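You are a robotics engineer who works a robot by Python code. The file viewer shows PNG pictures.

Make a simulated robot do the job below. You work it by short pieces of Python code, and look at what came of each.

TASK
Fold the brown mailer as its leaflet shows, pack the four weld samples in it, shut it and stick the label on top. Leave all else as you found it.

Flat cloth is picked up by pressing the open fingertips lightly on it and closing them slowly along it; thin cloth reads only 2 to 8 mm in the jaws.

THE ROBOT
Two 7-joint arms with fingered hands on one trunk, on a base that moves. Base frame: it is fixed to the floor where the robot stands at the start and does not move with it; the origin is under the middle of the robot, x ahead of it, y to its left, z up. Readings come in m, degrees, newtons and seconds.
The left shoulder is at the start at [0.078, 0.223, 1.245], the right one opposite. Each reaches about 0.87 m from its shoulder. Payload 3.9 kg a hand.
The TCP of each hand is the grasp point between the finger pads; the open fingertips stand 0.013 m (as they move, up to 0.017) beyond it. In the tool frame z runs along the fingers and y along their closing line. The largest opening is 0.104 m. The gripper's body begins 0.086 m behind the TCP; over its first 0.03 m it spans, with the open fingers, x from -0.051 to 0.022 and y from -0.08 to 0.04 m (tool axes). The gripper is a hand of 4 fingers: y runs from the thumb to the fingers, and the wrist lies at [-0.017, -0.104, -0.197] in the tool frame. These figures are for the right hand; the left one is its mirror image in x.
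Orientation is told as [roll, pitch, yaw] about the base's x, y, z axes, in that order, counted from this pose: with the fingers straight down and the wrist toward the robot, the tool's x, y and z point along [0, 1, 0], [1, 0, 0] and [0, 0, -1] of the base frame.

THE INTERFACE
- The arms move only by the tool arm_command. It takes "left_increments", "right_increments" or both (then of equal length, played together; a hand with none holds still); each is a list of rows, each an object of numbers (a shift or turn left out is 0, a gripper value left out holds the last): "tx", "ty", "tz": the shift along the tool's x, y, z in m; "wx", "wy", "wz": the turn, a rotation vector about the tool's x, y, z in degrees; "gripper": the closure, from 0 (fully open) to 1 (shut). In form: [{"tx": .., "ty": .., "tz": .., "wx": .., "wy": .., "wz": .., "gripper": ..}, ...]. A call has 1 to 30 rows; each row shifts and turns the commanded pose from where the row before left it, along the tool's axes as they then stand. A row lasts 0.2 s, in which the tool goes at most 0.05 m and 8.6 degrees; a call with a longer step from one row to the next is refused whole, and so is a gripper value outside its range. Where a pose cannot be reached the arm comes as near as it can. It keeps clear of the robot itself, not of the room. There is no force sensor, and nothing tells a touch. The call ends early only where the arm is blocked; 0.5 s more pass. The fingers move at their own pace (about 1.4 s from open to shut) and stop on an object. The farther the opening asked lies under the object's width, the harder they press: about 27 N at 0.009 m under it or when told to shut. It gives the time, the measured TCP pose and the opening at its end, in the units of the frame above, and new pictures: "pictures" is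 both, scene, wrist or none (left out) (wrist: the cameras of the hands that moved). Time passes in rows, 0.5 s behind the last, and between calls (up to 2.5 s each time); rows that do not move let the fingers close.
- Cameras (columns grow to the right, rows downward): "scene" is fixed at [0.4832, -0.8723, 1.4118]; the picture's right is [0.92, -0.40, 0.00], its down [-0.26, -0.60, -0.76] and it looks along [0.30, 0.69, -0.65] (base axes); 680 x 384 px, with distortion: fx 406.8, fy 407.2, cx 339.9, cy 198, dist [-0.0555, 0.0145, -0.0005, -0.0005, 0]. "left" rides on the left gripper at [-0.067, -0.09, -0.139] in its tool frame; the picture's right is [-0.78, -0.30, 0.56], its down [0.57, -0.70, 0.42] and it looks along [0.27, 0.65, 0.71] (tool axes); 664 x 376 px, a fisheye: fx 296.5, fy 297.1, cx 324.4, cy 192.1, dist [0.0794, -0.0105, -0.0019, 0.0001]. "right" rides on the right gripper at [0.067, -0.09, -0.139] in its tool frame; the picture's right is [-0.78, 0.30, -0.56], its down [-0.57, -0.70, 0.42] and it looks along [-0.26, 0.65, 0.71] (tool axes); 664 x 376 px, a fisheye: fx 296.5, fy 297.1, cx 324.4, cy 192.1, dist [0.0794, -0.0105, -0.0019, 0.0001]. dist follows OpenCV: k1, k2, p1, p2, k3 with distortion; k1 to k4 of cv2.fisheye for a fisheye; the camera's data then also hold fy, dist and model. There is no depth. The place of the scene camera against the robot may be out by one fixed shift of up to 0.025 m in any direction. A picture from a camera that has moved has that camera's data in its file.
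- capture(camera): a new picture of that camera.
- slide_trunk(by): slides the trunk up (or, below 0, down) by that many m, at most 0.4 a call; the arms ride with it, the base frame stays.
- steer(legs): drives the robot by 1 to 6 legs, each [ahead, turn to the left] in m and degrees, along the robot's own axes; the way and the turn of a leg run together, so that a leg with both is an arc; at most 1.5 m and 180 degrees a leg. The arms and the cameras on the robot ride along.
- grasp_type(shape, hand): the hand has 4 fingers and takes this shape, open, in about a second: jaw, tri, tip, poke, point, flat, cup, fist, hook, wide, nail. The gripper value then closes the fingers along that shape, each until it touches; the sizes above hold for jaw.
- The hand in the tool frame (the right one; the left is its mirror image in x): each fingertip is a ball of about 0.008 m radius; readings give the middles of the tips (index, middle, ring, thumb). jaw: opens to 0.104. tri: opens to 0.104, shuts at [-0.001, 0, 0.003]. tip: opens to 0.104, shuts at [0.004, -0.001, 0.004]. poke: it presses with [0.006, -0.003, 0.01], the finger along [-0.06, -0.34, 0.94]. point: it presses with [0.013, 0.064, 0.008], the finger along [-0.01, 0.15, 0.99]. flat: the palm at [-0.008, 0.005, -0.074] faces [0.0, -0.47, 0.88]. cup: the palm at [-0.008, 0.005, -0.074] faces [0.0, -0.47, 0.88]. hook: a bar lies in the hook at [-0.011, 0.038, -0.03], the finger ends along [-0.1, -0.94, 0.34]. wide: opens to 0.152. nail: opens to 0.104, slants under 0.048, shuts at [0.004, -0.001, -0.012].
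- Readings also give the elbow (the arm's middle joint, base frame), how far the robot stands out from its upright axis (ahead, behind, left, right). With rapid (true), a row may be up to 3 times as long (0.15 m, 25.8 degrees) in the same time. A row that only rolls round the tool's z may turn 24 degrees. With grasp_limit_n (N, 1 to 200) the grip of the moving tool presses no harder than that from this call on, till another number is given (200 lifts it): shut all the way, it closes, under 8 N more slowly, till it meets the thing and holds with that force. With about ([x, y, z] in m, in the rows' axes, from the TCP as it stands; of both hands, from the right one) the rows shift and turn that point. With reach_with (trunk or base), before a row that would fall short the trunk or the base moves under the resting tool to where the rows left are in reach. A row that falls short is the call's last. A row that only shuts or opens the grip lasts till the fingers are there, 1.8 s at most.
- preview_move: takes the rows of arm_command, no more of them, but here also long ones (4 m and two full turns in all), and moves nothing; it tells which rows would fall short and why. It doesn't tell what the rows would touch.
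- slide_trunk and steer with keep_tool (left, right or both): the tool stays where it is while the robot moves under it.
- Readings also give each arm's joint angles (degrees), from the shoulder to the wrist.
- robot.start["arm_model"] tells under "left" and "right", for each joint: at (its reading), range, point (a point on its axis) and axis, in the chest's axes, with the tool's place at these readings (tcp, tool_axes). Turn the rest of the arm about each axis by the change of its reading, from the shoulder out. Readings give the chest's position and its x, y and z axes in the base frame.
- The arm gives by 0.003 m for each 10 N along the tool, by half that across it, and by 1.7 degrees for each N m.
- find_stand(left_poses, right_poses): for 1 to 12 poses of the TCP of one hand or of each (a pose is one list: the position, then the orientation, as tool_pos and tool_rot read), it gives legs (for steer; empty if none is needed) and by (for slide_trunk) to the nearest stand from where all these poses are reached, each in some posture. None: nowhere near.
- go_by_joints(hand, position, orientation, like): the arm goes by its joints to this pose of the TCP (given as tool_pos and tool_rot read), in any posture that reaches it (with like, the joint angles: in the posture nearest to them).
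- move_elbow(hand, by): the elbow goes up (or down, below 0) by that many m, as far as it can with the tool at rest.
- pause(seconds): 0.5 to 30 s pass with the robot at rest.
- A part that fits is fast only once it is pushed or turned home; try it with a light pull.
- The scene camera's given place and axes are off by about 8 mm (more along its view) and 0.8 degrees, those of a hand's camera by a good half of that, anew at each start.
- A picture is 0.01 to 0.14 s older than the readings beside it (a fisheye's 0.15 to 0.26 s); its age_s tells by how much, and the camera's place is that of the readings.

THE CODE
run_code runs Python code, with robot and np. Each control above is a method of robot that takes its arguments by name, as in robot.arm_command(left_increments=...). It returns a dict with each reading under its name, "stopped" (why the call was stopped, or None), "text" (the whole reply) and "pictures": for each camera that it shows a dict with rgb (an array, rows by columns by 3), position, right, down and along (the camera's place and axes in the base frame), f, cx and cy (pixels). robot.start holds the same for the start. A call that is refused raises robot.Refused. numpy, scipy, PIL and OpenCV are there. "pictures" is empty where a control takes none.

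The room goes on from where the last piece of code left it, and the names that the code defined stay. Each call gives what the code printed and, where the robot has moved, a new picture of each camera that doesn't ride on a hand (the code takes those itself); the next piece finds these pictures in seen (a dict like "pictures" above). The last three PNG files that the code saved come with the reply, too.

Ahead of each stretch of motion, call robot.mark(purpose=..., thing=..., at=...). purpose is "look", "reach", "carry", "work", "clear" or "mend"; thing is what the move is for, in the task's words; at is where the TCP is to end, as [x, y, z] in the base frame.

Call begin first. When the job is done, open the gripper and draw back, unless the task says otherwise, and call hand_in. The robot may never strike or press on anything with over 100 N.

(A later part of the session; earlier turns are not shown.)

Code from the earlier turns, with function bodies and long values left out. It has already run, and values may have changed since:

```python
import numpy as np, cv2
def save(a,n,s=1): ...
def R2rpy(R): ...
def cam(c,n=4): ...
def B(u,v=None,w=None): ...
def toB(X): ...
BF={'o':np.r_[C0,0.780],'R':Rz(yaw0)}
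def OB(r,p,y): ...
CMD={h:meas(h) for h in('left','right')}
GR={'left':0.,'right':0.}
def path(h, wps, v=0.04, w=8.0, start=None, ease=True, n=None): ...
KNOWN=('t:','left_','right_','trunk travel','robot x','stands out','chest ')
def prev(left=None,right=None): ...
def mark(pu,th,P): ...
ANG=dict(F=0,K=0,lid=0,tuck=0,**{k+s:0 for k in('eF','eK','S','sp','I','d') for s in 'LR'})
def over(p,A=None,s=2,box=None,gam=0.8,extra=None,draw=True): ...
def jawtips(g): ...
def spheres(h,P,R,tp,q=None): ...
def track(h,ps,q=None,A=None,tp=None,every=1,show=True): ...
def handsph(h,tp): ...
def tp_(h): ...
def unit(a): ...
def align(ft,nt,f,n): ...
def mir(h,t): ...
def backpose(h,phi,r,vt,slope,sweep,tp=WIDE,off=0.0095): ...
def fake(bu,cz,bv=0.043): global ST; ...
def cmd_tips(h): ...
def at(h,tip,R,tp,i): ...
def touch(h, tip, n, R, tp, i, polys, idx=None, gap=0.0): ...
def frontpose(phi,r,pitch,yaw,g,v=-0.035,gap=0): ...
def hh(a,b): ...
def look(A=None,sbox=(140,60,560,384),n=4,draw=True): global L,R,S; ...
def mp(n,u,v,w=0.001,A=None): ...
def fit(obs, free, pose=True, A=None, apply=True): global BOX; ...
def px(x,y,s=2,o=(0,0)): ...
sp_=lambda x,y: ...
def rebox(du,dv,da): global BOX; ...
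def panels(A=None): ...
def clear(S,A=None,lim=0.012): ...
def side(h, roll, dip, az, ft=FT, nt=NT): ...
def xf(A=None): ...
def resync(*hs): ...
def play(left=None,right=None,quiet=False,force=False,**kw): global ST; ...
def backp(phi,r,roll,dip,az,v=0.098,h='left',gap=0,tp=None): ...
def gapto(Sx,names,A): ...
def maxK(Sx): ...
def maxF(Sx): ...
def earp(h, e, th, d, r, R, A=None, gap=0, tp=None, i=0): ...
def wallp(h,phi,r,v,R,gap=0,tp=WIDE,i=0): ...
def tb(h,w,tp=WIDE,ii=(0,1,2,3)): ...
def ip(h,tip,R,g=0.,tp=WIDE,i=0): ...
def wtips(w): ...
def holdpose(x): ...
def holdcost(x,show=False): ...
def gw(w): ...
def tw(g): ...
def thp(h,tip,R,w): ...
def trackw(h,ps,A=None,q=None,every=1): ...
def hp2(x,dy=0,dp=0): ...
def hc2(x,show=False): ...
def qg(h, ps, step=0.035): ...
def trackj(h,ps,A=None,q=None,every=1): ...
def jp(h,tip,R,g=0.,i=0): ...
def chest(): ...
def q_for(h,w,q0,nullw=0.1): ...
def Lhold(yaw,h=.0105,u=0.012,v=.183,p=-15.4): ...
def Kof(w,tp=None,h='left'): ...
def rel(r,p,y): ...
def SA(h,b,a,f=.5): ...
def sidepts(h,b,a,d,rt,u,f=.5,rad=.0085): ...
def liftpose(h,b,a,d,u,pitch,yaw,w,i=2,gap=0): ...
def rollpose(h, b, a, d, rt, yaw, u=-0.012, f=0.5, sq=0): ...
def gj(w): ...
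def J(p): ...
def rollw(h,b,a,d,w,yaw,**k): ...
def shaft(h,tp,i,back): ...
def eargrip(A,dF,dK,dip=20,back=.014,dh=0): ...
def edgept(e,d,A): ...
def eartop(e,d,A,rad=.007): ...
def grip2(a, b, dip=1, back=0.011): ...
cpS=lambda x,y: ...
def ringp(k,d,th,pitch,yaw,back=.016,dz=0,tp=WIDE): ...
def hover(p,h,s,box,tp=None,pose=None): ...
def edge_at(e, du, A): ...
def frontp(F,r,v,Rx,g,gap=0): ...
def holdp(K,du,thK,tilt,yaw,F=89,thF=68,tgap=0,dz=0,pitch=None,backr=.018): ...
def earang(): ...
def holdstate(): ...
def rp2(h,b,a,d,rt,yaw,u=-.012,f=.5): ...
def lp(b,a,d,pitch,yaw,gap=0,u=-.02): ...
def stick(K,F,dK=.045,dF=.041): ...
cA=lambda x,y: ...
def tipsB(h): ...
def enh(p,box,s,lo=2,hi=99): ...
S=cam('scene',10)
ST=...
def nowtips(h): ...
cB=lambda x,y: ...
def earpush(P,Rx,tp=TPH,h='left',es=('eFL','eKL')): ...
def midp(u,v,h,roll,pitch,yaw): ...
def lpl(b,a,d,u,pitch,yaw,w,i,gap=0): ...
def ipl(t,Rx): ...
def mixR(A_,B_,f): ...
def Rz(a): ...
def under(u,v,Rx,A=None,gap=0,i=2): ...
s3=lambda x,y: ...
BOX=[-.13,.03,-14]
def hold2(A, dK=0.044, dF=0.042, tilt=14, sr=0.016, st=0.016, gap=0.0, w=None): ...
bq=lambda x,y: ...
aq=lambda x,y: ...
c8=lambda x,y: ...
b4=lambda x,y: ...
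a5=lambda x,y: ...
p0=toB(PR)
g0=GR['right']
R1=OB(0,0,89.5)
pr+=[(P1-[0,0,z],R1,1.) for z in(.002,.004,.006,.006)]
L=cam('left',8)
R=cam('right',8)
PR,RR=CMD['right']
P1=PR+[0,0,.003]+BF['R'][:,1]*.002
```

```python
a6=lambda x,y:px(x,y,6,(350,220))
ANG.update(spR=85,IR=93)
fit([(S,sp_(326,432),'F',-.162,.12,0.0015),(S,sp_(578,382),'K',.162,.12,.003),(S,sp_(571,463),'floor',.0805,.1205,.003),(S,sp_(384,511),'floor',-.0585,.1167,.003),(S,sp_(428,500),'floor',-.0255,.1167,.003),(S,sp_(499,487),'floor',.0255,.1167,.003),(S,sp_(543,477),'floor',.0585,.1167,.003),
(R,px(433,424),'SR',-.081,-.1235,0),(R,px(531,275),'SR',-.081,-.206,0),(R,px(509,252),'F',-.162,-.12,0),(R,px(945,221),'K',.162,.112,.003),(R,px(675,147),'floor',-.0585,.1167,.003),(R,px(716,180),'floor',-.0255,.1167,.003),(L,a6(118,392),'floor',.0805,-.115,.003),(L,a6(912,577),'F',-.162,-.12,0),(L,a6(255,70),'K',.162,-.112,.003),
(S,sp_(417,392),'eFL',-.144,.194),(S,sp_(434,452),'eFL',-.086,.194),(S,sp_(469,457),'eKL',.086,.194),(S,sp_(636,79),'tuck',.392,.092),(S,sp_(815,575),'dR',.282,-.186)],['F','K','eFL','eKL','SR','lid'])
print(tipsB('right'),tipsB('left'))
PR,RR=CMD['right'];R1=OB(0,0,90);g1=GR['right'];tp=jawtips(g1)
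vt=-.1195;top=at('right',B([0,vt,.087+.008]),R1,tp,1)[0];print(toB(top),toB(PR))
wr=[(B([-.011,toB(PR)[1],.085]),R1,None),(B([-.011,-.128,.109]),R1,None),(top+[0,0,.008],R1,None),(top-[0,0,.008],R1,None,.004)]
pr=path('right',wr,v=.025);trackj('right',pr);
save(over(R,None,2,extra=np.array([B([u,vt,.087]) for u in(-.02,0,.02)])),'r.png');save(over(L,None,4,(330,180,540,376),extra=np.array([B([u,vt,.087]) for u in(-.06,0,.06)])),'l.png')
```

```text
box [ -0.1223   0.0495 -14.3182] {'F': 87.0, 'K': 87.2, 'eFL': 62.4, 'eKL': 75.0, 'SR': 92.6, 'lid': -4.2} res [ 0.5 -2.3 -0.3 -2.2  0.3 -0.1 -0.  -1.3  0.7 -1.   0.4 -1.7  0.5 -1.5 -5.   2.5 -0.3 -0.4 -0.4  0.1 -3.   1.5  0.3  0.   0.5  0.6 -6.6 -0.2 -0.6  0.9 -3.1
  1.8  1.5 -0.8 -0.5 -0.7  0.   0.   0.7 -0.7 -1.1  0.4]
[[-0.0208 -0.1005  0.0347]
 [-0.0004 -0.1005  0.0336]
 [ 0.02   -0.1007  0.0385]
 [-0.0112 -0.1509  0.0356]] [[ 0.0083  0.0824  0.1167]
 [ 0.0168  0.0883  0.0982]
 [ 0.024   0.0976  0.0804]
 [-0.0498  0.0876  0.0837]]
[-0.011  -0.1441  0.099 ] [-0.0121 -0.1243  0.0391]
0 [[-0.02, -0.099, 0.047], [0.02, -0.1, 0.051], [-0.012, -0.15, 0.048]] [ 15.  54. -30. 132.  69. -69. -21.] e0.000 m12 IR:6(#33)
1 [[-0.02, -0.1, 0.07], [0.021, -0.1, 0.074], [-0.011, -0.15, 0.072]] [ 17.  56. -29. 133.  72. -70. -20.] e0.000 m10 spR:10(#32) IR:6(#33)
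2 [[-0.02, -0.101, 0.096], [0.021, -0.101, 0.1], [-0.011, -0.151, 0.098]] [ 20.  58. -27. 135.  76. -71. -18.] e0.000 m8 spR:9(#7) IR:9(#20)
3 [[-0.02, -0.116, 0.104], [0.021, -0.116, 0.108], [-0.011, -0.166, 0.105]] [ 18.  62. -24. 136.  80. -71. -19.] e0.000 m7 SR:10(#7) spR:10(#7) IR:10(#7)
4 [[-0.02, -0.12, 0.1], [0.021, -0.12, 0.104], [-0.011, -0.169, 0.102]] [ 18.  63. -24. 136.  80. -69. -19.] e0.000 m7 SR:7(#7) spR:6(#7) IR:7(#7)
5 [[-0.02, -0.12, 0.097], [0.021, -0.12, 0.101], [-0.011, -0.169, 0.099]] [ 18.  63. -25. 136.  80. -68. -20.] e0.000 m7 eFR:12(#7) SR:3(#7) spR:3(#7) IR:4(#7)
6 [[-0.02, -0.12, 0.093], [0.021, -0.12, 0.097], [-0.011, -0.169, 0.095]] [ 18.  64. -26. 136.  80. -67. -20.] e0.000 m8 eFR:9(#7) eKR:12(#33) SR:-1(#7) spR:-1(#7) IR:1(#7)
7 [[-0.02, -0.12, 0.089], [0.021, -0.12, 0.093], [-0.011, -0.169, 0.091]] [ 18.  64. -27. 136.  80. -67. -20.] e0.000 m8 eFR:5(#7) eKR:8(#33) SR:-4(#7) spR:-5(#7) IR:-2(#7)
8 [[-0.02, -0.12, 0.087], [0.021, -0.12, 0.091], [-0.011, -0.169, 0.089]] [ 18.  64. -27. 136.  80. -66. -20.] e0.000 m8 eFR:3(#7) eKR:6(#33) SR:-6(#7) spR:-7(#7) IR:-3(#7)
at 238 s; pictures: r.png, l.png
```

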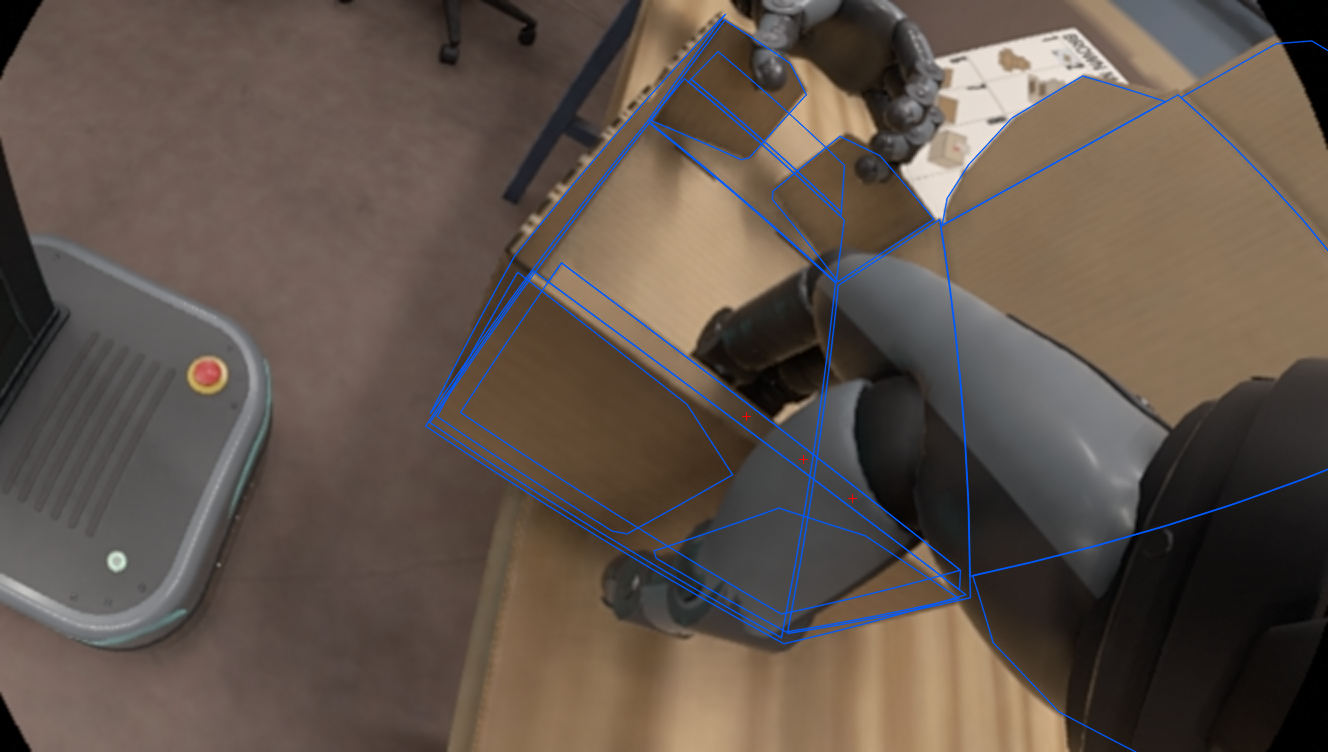

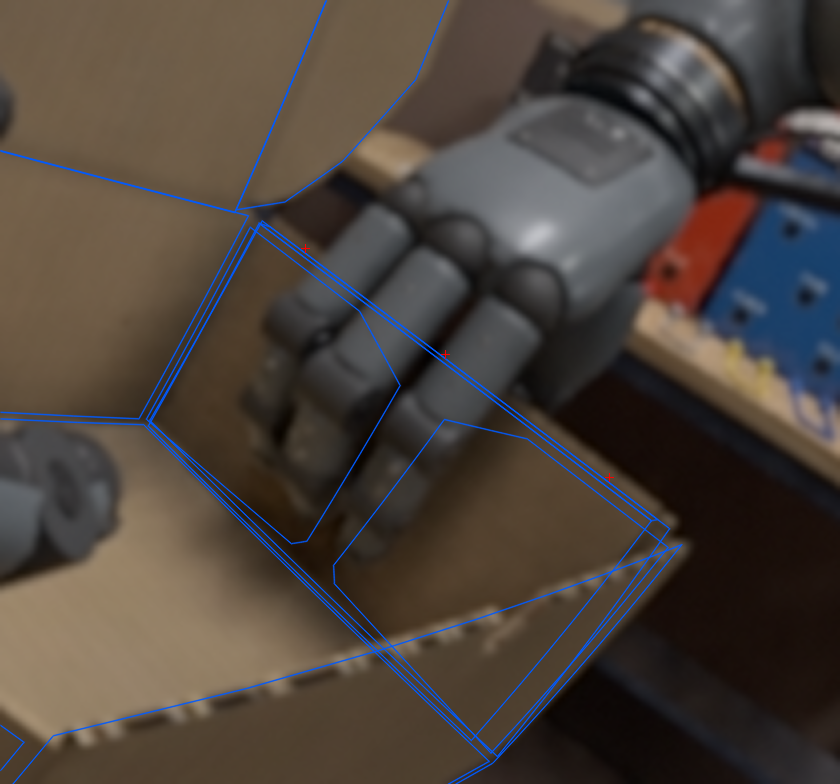

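```python
vt=-.121;top=at('right',B([0,vt,.087+.008]),R1,tp,1)[0]
wr=[(B([-.011,toB(PR)[1]+.001,.088]),R1,None),(B([-.011,-.129,.109]),R1,None),(top+[0,0,.007],R1,None),(top-[0,0,.008],R1,None,.004)]
pr=path('right',wr,v=.025)
mark('work','top of the right wall of the mailer: press the tabs down into their slots',pr[-1][0])
play(right=pr+[pr[-1]])
print(tipsB('right'),tipsB('left'));look(draw=False,n=6);save(enh(L,(350,220,520,376),6),'l.png')
```

```text
left B [-0.0189  0.0891  0.0971] err mm [-1.  -1.4  1.9] deg 0.4 w 0.0502 q [-7.1, 29.5, -2.1, 111.9, 113.2, -54.7, -13.2]
right B [-0.01   -0.1449  0.1004] err mm [1.  0.7 9.4] deg 1.3 w 0.0317 q [14.0, 56.9, -20.9, 135.4, 77.6, -72.9, -22.0]
[[-0.0191 -0.1228  0.097 ]
 [ 0.0014 -0.1204  0.0961]
 [ 0.0218 -0.1206  0.1011]
 [-0.0089 -0.1709  0.097 ]] [[ 0.0076  0.0819  0.1169]
 [ 0.0162  0.0879  0.0984]
 [ 0.0234  0.0971  0.0807]
 [-0.0504  0.0872  0.0837]]
at 240 s; pictures: scene, r.png, s.png, l.png
```

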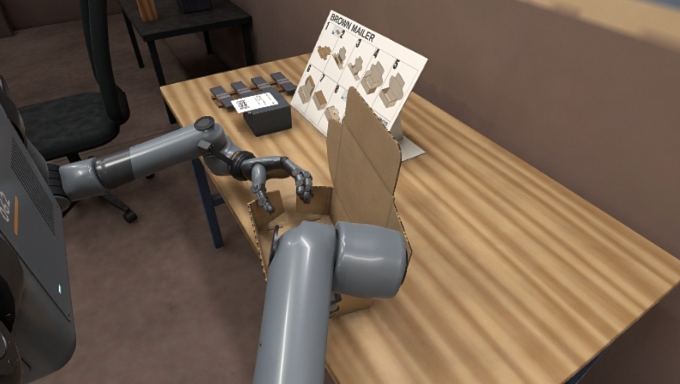

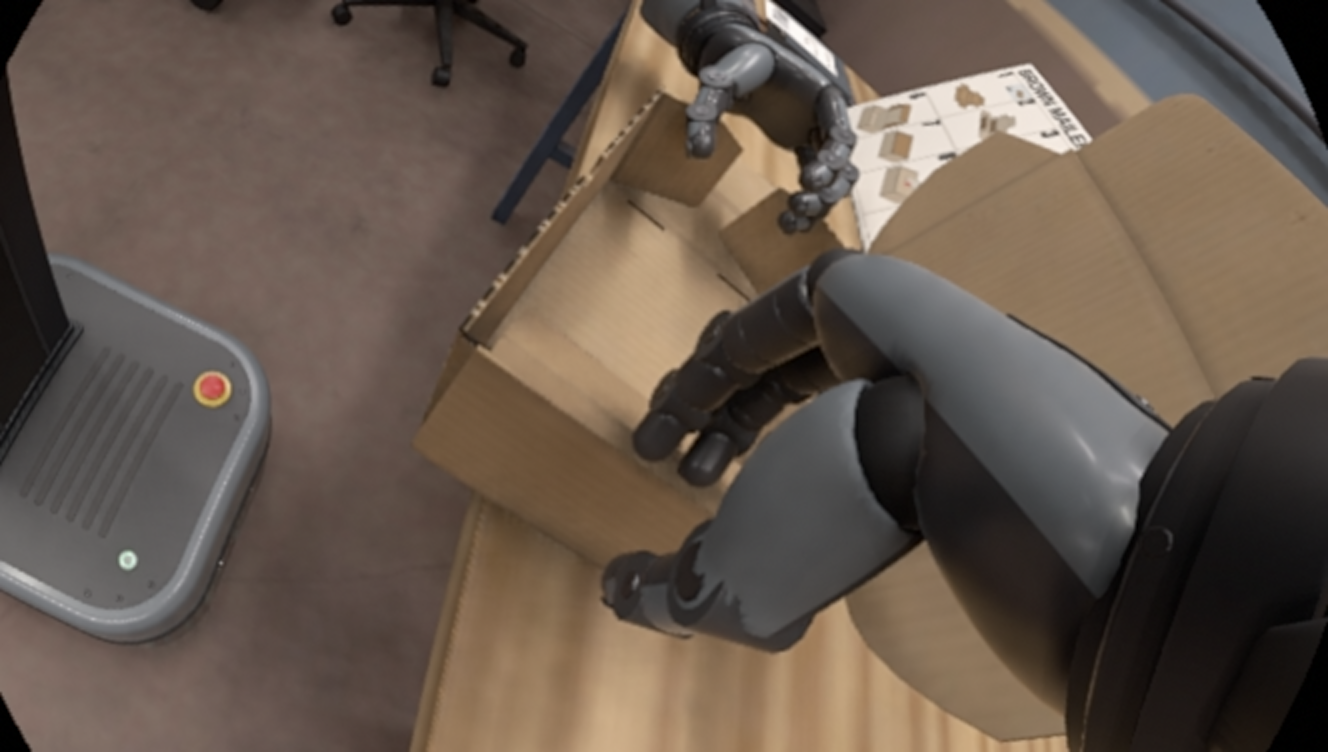

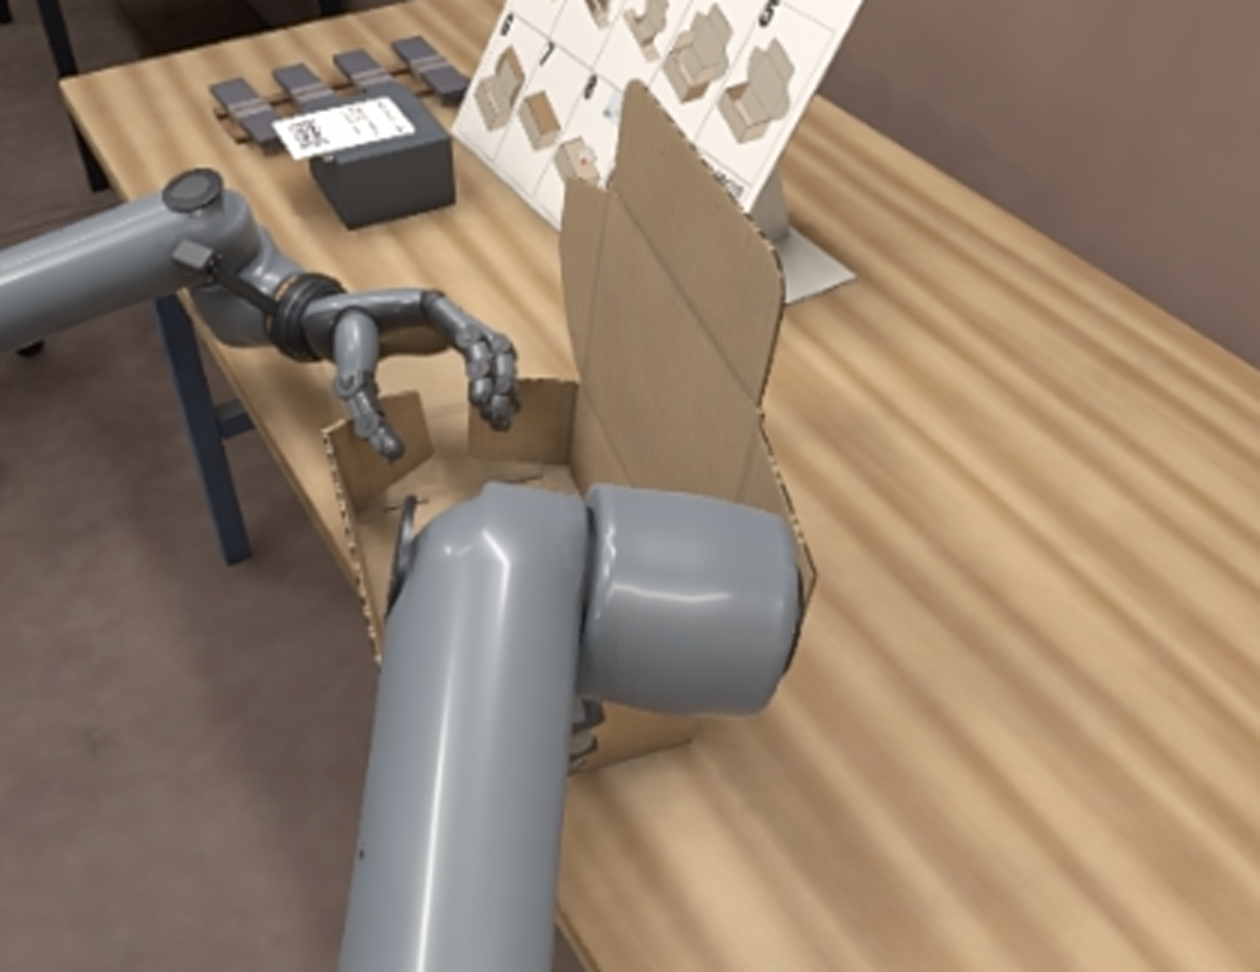

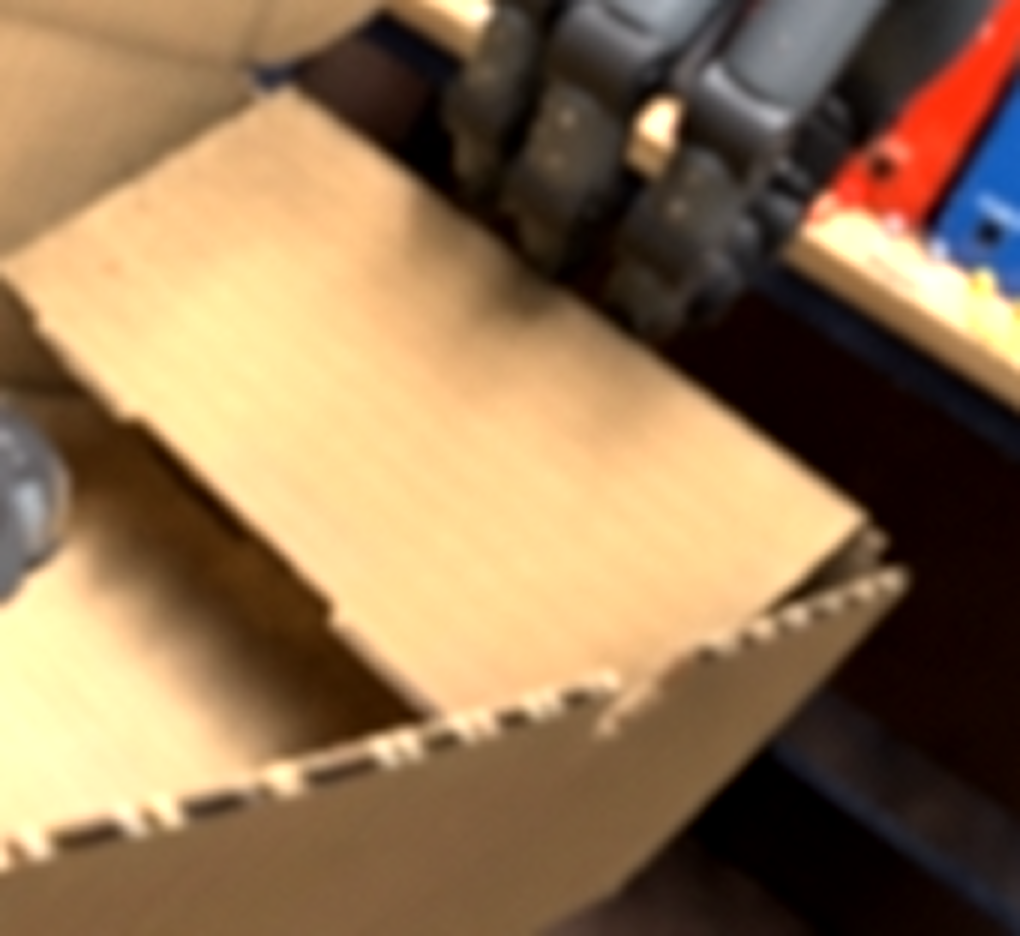

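```python
save(enh(R,(200,130,400,290),6),'b.png')
A0=dict(ANG);B0=list(BOX)
fit([(L,a6(0,265),'IR',.074,-.293,0),(L,a6(288,88),'IR',.077,-.213,0),(L,a6(868,515),'IR',-.077,-.213,0),(L,a6(330,600),'IR',-.0265,-.293,0),(L,a6(888,540),'SR',-.081,-.206,0),(R,px(478,347),'SR',-.081,-.206,0),(R,px(416,440),'SR',-.081,-.1235,0),(R,px(519,316),'IR',-.074,-.293,0),(R,px(461,328),'F',-.162,-.12,0),(R,px(628,201),'floor',-.0585,.1167,.003),(R,px(664,229),'floor',-.0255,.1167,.003),(S,sp_(693,741),'SR',.081,-.1235,0),(S,sp_(326,432),'F',-.162,.12,0.0015),(S,sp_(578,382),'K',.162,.12,.003),(S,sp_(571,463),'floor',.0805,.1205,.003)],['SR','spR','IR','F','K'],A={'spR':80,'IR':40})
print(tipsB('right'),KNOWN)
save(over(R,None,6,(200,130,400,290)),'r.png');save(over(L,None,6,(340,220,520,376)),'l.png')
```

```text
box [ -0.1218   0.0493 -14.4297] {'SR': 90.5, 'spR': 46.8, 'IR': 86.1, 'F': 86.2, 'K': 87.8} res [-0.7  0.9 -1.3 -2.3 -0.3 -0.8  1.5  1.1 -1.9  1.3 -1.   0.8 -4.   2.7  0.6 -0.6  0.9 -1.9  1.  -0.8  1.   0.   1.2 -0.9  0.3 -2.3 -0.3 -2.1  0.7 -0.1]
[[-0.0193 -0.1228  0.097 ]
 [ 0.0012 -0.1203  0.0961]
 [ 0.0215 -0.1204  0.1011]
 [-0.0091 -0.1709  0.097 ]] ('t:', 'left_', 'right_', 'trunk travel', 'robot x', 'stands out', 'chest ')
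at 240 s; pictures: b.png, r.png, l.png
```

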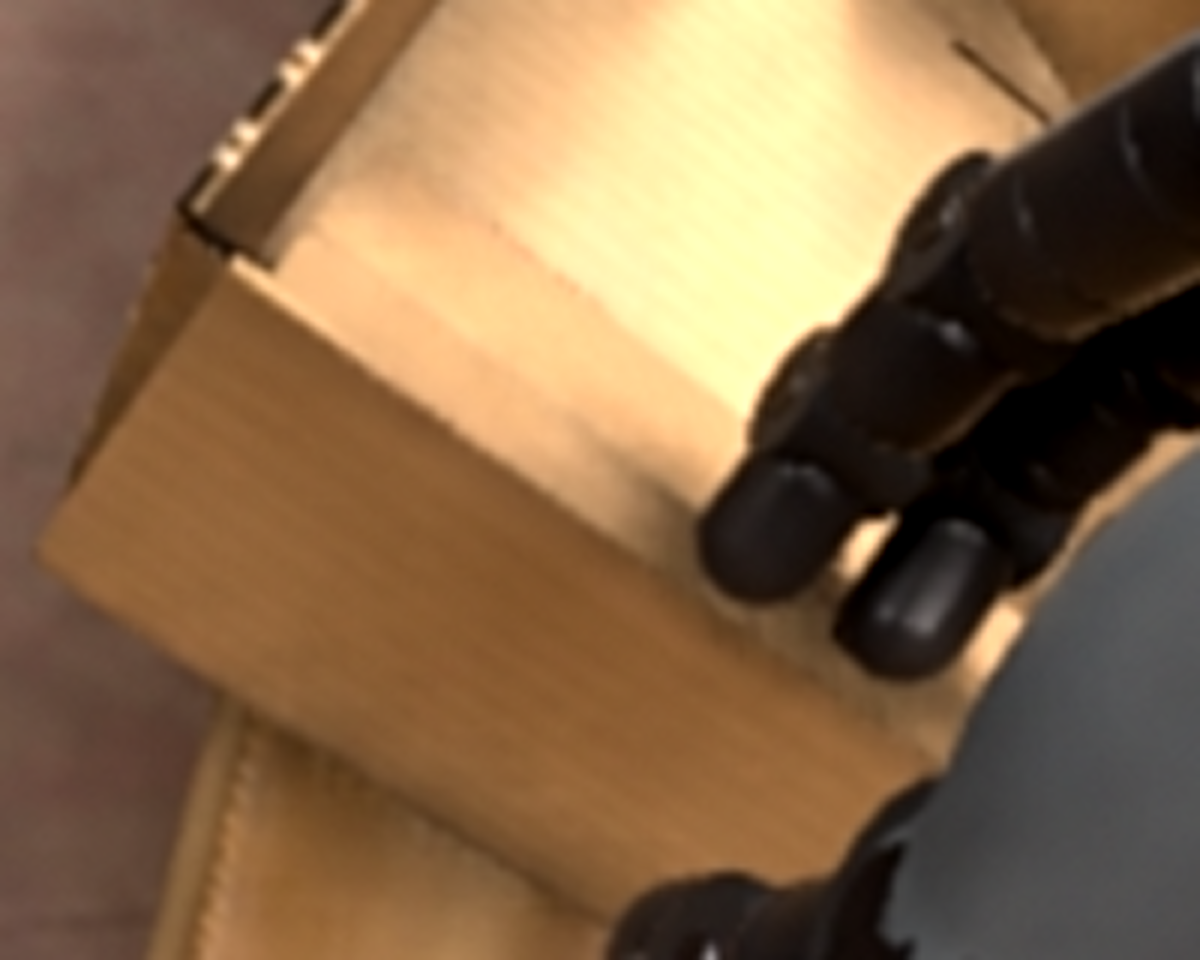

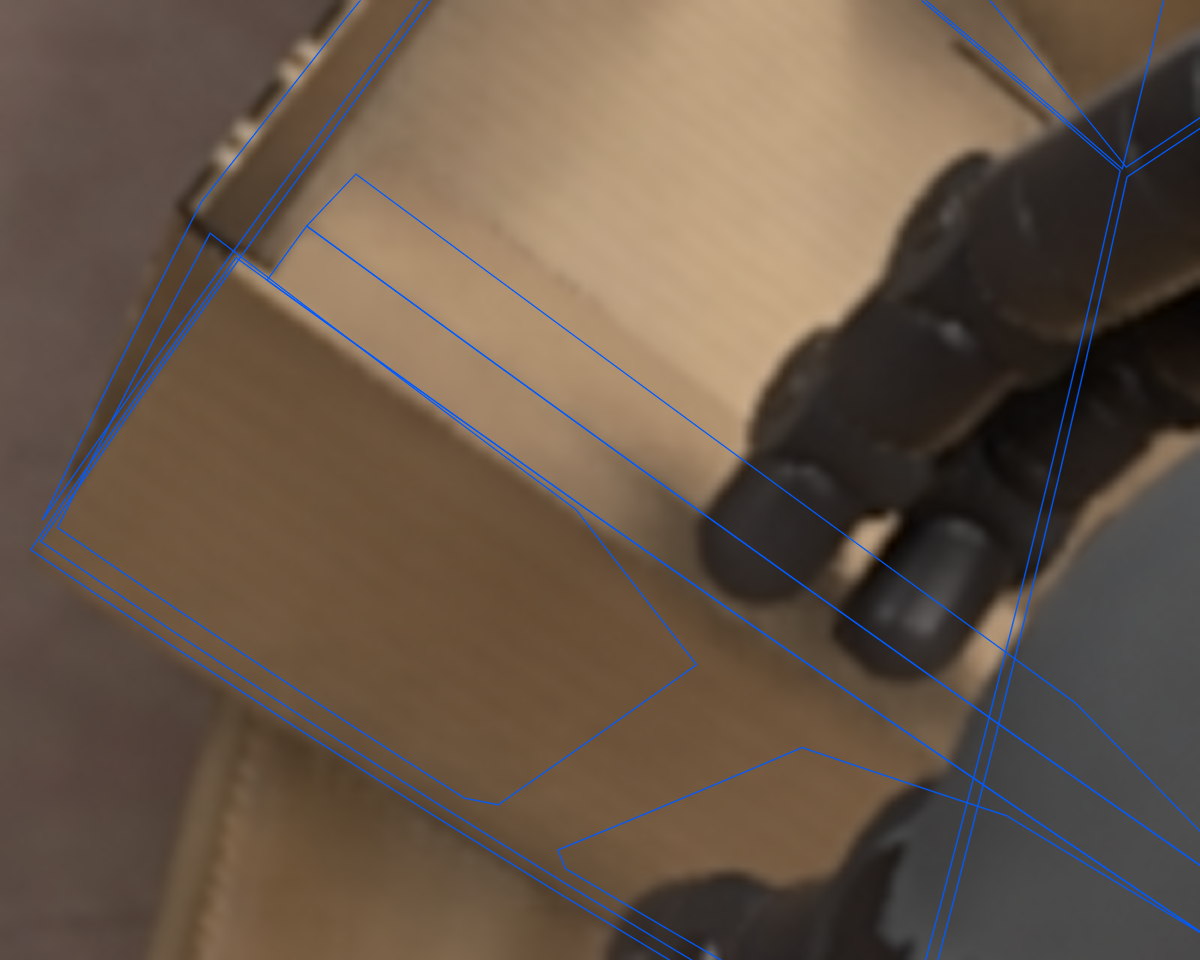

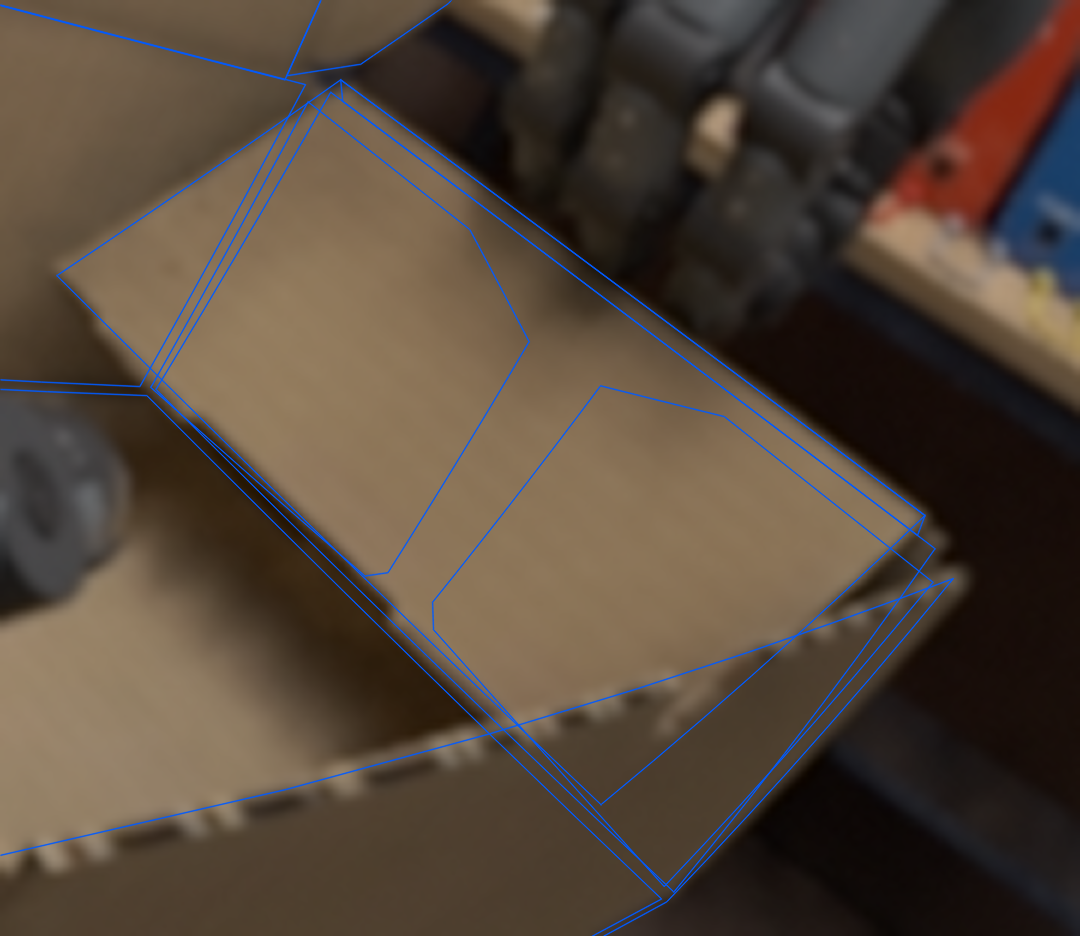

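```python
PR,RR=CMD['right'];g1=GR['right'];tp=jawtips(g1);tip0=toB(PR+RR@tp[1]);print(tip0)
pr=[]
for k,(pit,dz) in enumerate(((-8,.004),(-16,.005),(-24,.0055))):
    Rx=OB(0,pit,90);pr.append((at('right',B(tip0+[0,0,dz]),Rx,tp,1)[0],Rx,g1))
sq=[]
for b,a,d,rt in((89,98,.036,.066),(89,112,.046,.061),(89.5,126,.052,.053),(90,140,.056,.046),(90,153,.058,.039),(90,164,.06,.033),(90,173,.06,.028)):
    P,Rx,w=rollpose('right',b,a,d,rt,90,u=-.02,f=.48);sq.append((P,Rx,gj(w)));print(a,toB(P),R2rpy(BF['R'].T@Rx),round(w,4),tb('right',sq[-1],jawtips(gj(w)),(0,3)))
full=pr+path('right',sq,v=.012,w=6,start=pr[-1],ease=False)
trackj('right',full);prev(right=full);
```

```text
[-0.0003 -0.1209  0.087 ]
98 [-0.0111 -0.1109  0.0845] [ -0.     -28.8586  90.    ] 0.0395 [[-0.02, -0.085, 0.094], [-0.011, -0.135, 0.069]]
112 [-0.0108 -0.1054  0.0755] [  0.     -17.9219  90.    ] 0.0456 [[-0.02, -0.075, 0.081], [-0.011, -0.135, 0.064]]
126 [-0.0108 -0.1035  0.0639] [  0.   -10.77  90.  ] 0.0458 [[-0.02, -0.072, 0.066], [-0.011, -0.134, 0.056]]
140 [-0.011  -0.1047  0.053 ] [ 0.     -3.5521 90.    ] 0.0409 [[-0.02, -0.076, 0.051], [-0.011, -0.133, 0.049]]
153 [-0.0114 -0.1086  0.044 ] [ 0.      0.8166 90.    ] 0.0325 [[-0.02, -0.084, 0.04], [-0.011, -0.133, 0.042]]
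164 [-0.0119 -0.1128  0.037 ] [ 0.      4.2914 90.    ] 0.0235 [[-0.02, -0.093, 0.032], [-0.012, -0.133, 0.036]]
173 [-0.0123 -0.1173  0.0327] [ 0.      3.4633 90.    ] 0.0145 [[-0.02, -0.102, 0.028], [-0.012, -0.133, 0.031]]
0 [[-0.02, -0.121, 0.091], [0.02, -0.121, 0.095], [-0.011, -0.171, 0.086]] [  8.  57. -17. 135.  82. -67. -28.] e0.000 m9 eFR:6(#7) eKR:10(#33) SR:-2(#20) spR:-7(#7) IR:-7(#7)
1 [[-0.02, -0.121, 0.092], [0.02, -0.122, 0.096], [-0.011, -0.169, 0.08]] [  2.  56. -12. 134.  88. -62. -36.] e0.000 m10 eFR:7(#7) eKR:11(#33) SR:-1(#7) spR:-6(#20) IR:-6(#20)
2 [[-0.02, -0.121, 0.092], [0.02, -0.123, 0.096], [-0.011, -0.167, 0.074]] [ -3.  53.  -9. 131.  95. -59. -46.] e0.000 m12 eFR:7(#7) eKR:11(#33) SR:-1(#20) spR:-6(#7) IR:-6(#7)
3 [[-0.02, -0.106, 0.093], [0.02, -0.107, 0.097], [-0.011, -0.153, 0.073]] [ -2.  51. -10. 131.  94. -58. -45.] e0.000 m12 SR:12(#7) spR:5(#33) IR:3(#7)
4 [[-0.02, -0.093, 0.094], [0.021, -0.095, 0.098], [-0.011, -0.142, 0.071]] [ -1.  49. -12. 131.  93. -57. -45.] e0.000 m13 eFR:11(#46) SR:9(#46) IR:12(#20)
5 [[-0.02, -0.085, 0.094], [0.021, -0.087, 0.098], [-0.011, -0.135, 0.069]] [ -1.  48. -12. 130.  93. -57. -46.] e0.000 m14 eFR:4(#46) SR:2(#46) spR:10(#45)
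6 [[-0.02, -0.08, 0.09], [0.021, -0.081, 0.094], [-0.011, -0.134, 0.068]] [  2.  50. -16. 131.  88. -57. -41.] e0.000 m13 eFR:3(#46) SR:1(#46) spR:8(#45)
7 [[-0.02, -0.075, 0.082], [0.021, -0.077, 0.086], [-0.011, -0.134, 0.064]] [  6.  51. -20. 132.  82. -59. -35.] e0.000 m12 eFR:3(#46) SR:2(#46) spR:9(#45)
8 [[-0.02, -0.073, 0.071], [0.021, -0.074, 0.075], [-0.011, -0.134, 0.059]] [ 10.  52. -24. 132.  77. -61. -30.] e0.000 m12 eFR:2(#46) SR:1(#46) spR:8(#44) IR:10(#20)
9 [[-0.02, -0.074, 0.06], [0.021, -0.074, 0.064], [-0.011, -0.134, 0.053]] [ 13.  53. -28. 131.  73. -63. -25.] e0.000 m12 eFR:2(#46) SR:1(#46) spR:7(#43) IR:1(#20)
10 [[-0.02, -0.078, 0.048], [0.021, -0.078, 0.052], [-0.011, -0.133, 0.047]] [ 17.  53. -33. 131.  69. -66. -21.] e0.000 m13 eFR:2(#46) eKR:12(#44) SR:0(#46) spR:5(#43) IR:-8(#33)
11 [[-0.02, -0.088, 0.036], [0.02, -0.088, 0.04], [-0.012, -0.133, 0.039]] [ 20.  54. -37. 130.  67. -68. -18.] e0.000 m14 eFR:2(#46) eKR:12(#44) SR:0(#46) spR:4(#42) IR:-8(#5)
12 [[-0.02, -0.102, 0.028], [0.018, -0.102, 0.032], [-0.012, -0.133, 0.031]] [ 20.  55. -38. 130.  66. -68. -18.] e0.000 m14 eFR:2(#46) SR:0(#46) spR:5(#41) IR:-9(#30)
13 rows: every row is in reach
right fingertips at the last pose, as now bent (base frame): [[0.61, -0.481, 0.806], [0.63, -0.481, 0.806], [0.651, -0.483, 0.81], [0.615, -0.53, 0.81]]
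at 240 s; pictures: scene
```

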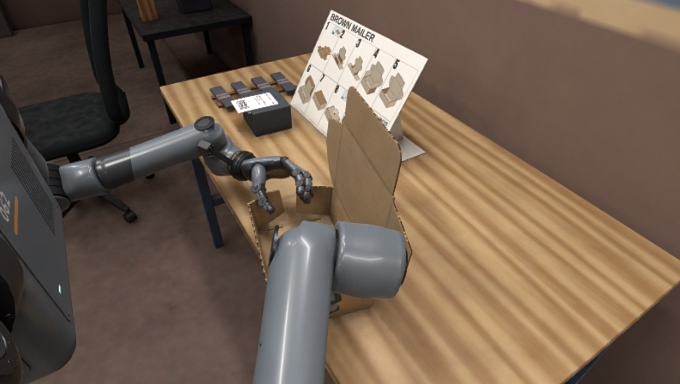

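```python
Ra=OB(0,-29,90)
mid=[(at('right',B([0,-.114,.102]),Ra,tp,1)[0],Ra,g1),(at('right',B([0,-.096,.102]),Ra,tp,1)[0],Ra,g1)]
full=pr+mid+qg('right',path('right',sq[:5],v=.011,w=6,start=mid[-1],ease=False))
full+=[full[-1]]
mark('mend','right inner wall of the mailer: roll it over the ears again',full[-1][0])
play(right=full)
print(tipsB('right'),tipsB('left'));ANG.update(SA('right',90,153,.48));look()
```

```text
TEXT ['stopped in row 12 (right hand): the arm was blocked; the commanded pose is now the measured one']
left B [-0.0169  0.0893  0.0961] err mm [ 1.7 -1.3  0.9] deg 0.3 w 0.0502 q [-7.1, 29.6, -2.1, 112.1, 113.2, -54.6, -13.0]
right B [-0.005  -0.0961  0.0836] err mm [ 6.4 12.5 39.6] deg 13.2 w 0.0462 q [12.1, 50.8, -23.9, 132.2, 75.4, -63.4, -26.8]
right resync: cmd-meas mm [-0.1 -3.5  0.4] tip res 2.8
Traceback (most recent call last):
  File "code205", line 6, in <module>
    play(right=full)
    ~~~~^^^^^^^^^^^^
  File "code46", line 21, in play
    report();resync(*D);raise RuntimeError('stopped: %s'%ST['stopped'])
                        ^^^^^^^^^^^^^^^^^^^^^^^^^^^^^^^^^^^^^^^^^^^^^^^
RuntimeError: stopped: stopped in row 12 (right hand): the arm was blocked; the commanded pose is now the measured one
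at 243 s; pictures: scene
```

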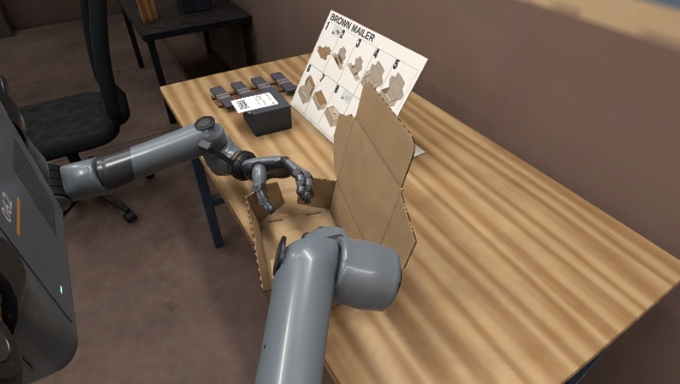

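```python
print(ST['text']);print(tipsB('right'),tipsB('left'));ANG.update(SA('right',90,110,.48));look()
```

```text
t: 243.1
left_tool_pos: [0.6298, -0.2974, 0.8761]
left_tool_rot: [-74.6, -21.4, -6.4]
left_gripper_width: 0.0502
left_shape: wide
left_fingertips: [[-0.01, 0.0321, 0.0039], [0.0112, 0.0331, 0.0034], [0.0321, 0.0331, -0.0006], [0.0001, -0.0342, 0.0029]]
left_joint angles: [-7.1, 29.6, -2.1, 112.1, 113.2, -54.6, -13.0]
left_elbow: [0.1902, -0.0974, 0.8881]
right_tool_pos: [0.6255, -0.4831, 0.8636]
right_tool_rot: [-1.0, -12.3, 85.4]
right_gripper_width: 0.0462
right_shape: jaw
right_fingertips: [[0.0105, 0.0329, 0.0043], [-0.0109, 0.0354, 0.0042], [-0.0316, 0.0322, 0.0], [0.0, -0.0277, 0.0033]]
right_joint angles: [12.1, 50.8, -23.9, 132.2, 75.4, -63.4, -26.8]
right_elbow: [0.3892, -0.8807, 0.9629]
right joints allow a turn about the tool's z of: [130.0, -190.0]
trunk travel left (down, up): [-0.597, 0.343]
robot x, y, heading: [0.1743, -0.4674, 7.7]
stands out: [0.549, 0.24, 0.434, 0.514]
chest position: [0.1794, -0.4688, 1.1424]
chest axes: [[0.9904, 0.1385, -0.0009], [-0.1385, 0.9904, 0.0006], [0.0009, -0.0005, 1.0]]
stopped in row 12 (right hand): the arm was blocked; the commanded pose is now the measured one
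[[-0.0156 -0.0631  0.0862]
 [ 0.0057 -0.0606  0.0872]
 [ 0.0264 -0.0645  0.091 ]
 [-0.0048 -0.1225  0.0745]] [[ 0.0097  0.0822  0.1158]
 [ 0.0182  0.0881  0.0973]
 [ 0.0254  0.0973  0.0795]
 [-0.0484  0.0873  0.0828]]
at 243 s; pictures: l.png, r.png, s.png
```

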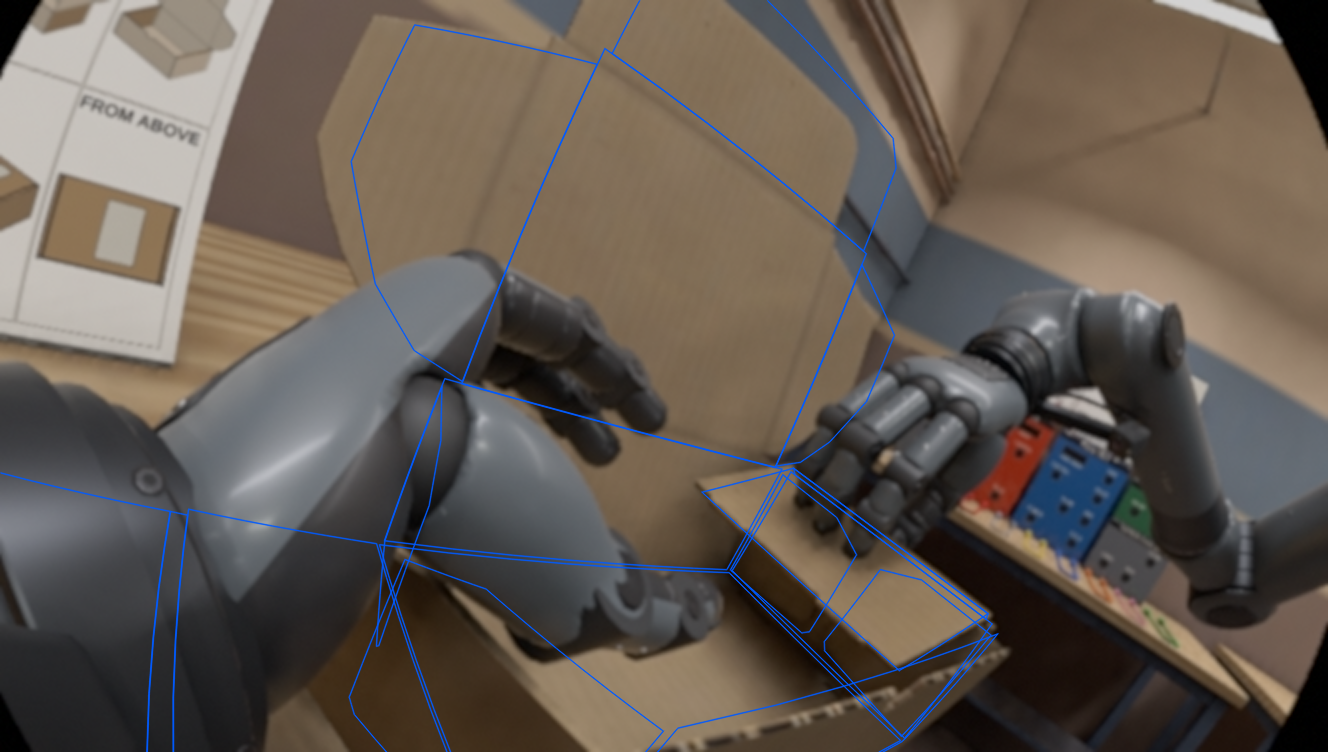

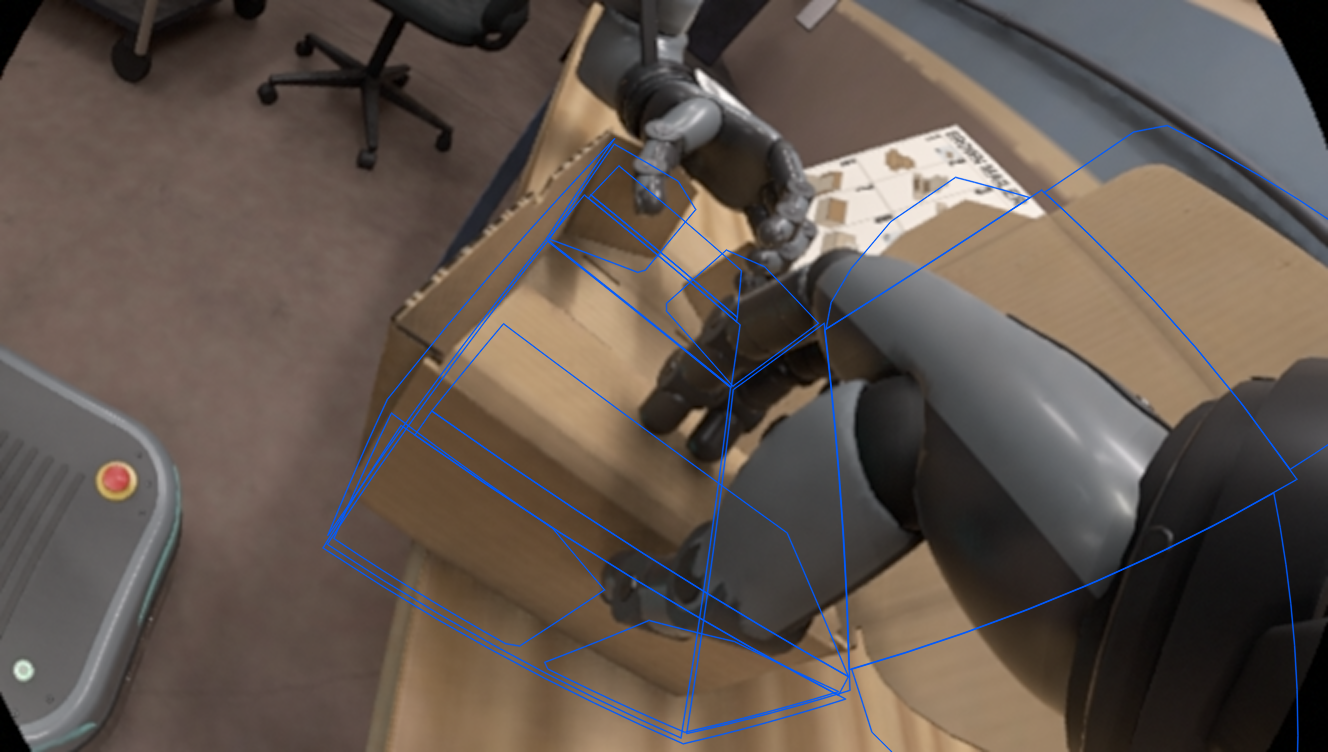

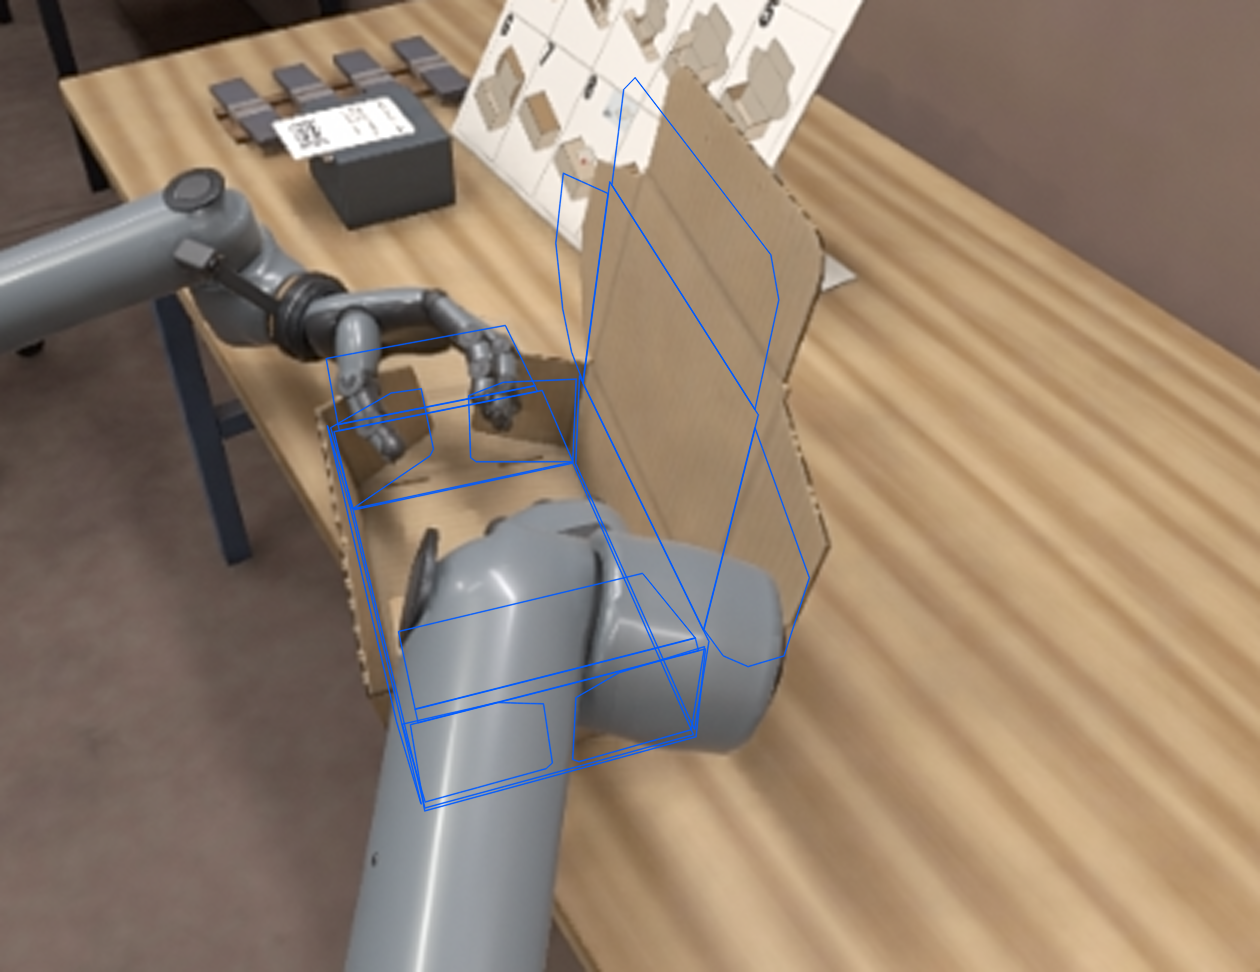

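```python
save(enh(L,(330,200,530,376),5),'a.png');save(enh(R,(170,140,450,360),4),'b.png');save(over(S,None,8,(230,140,360,250),draw=False),'c.png')
```

```text
at 243 s; pictures: a.png, b.png, c.png
```

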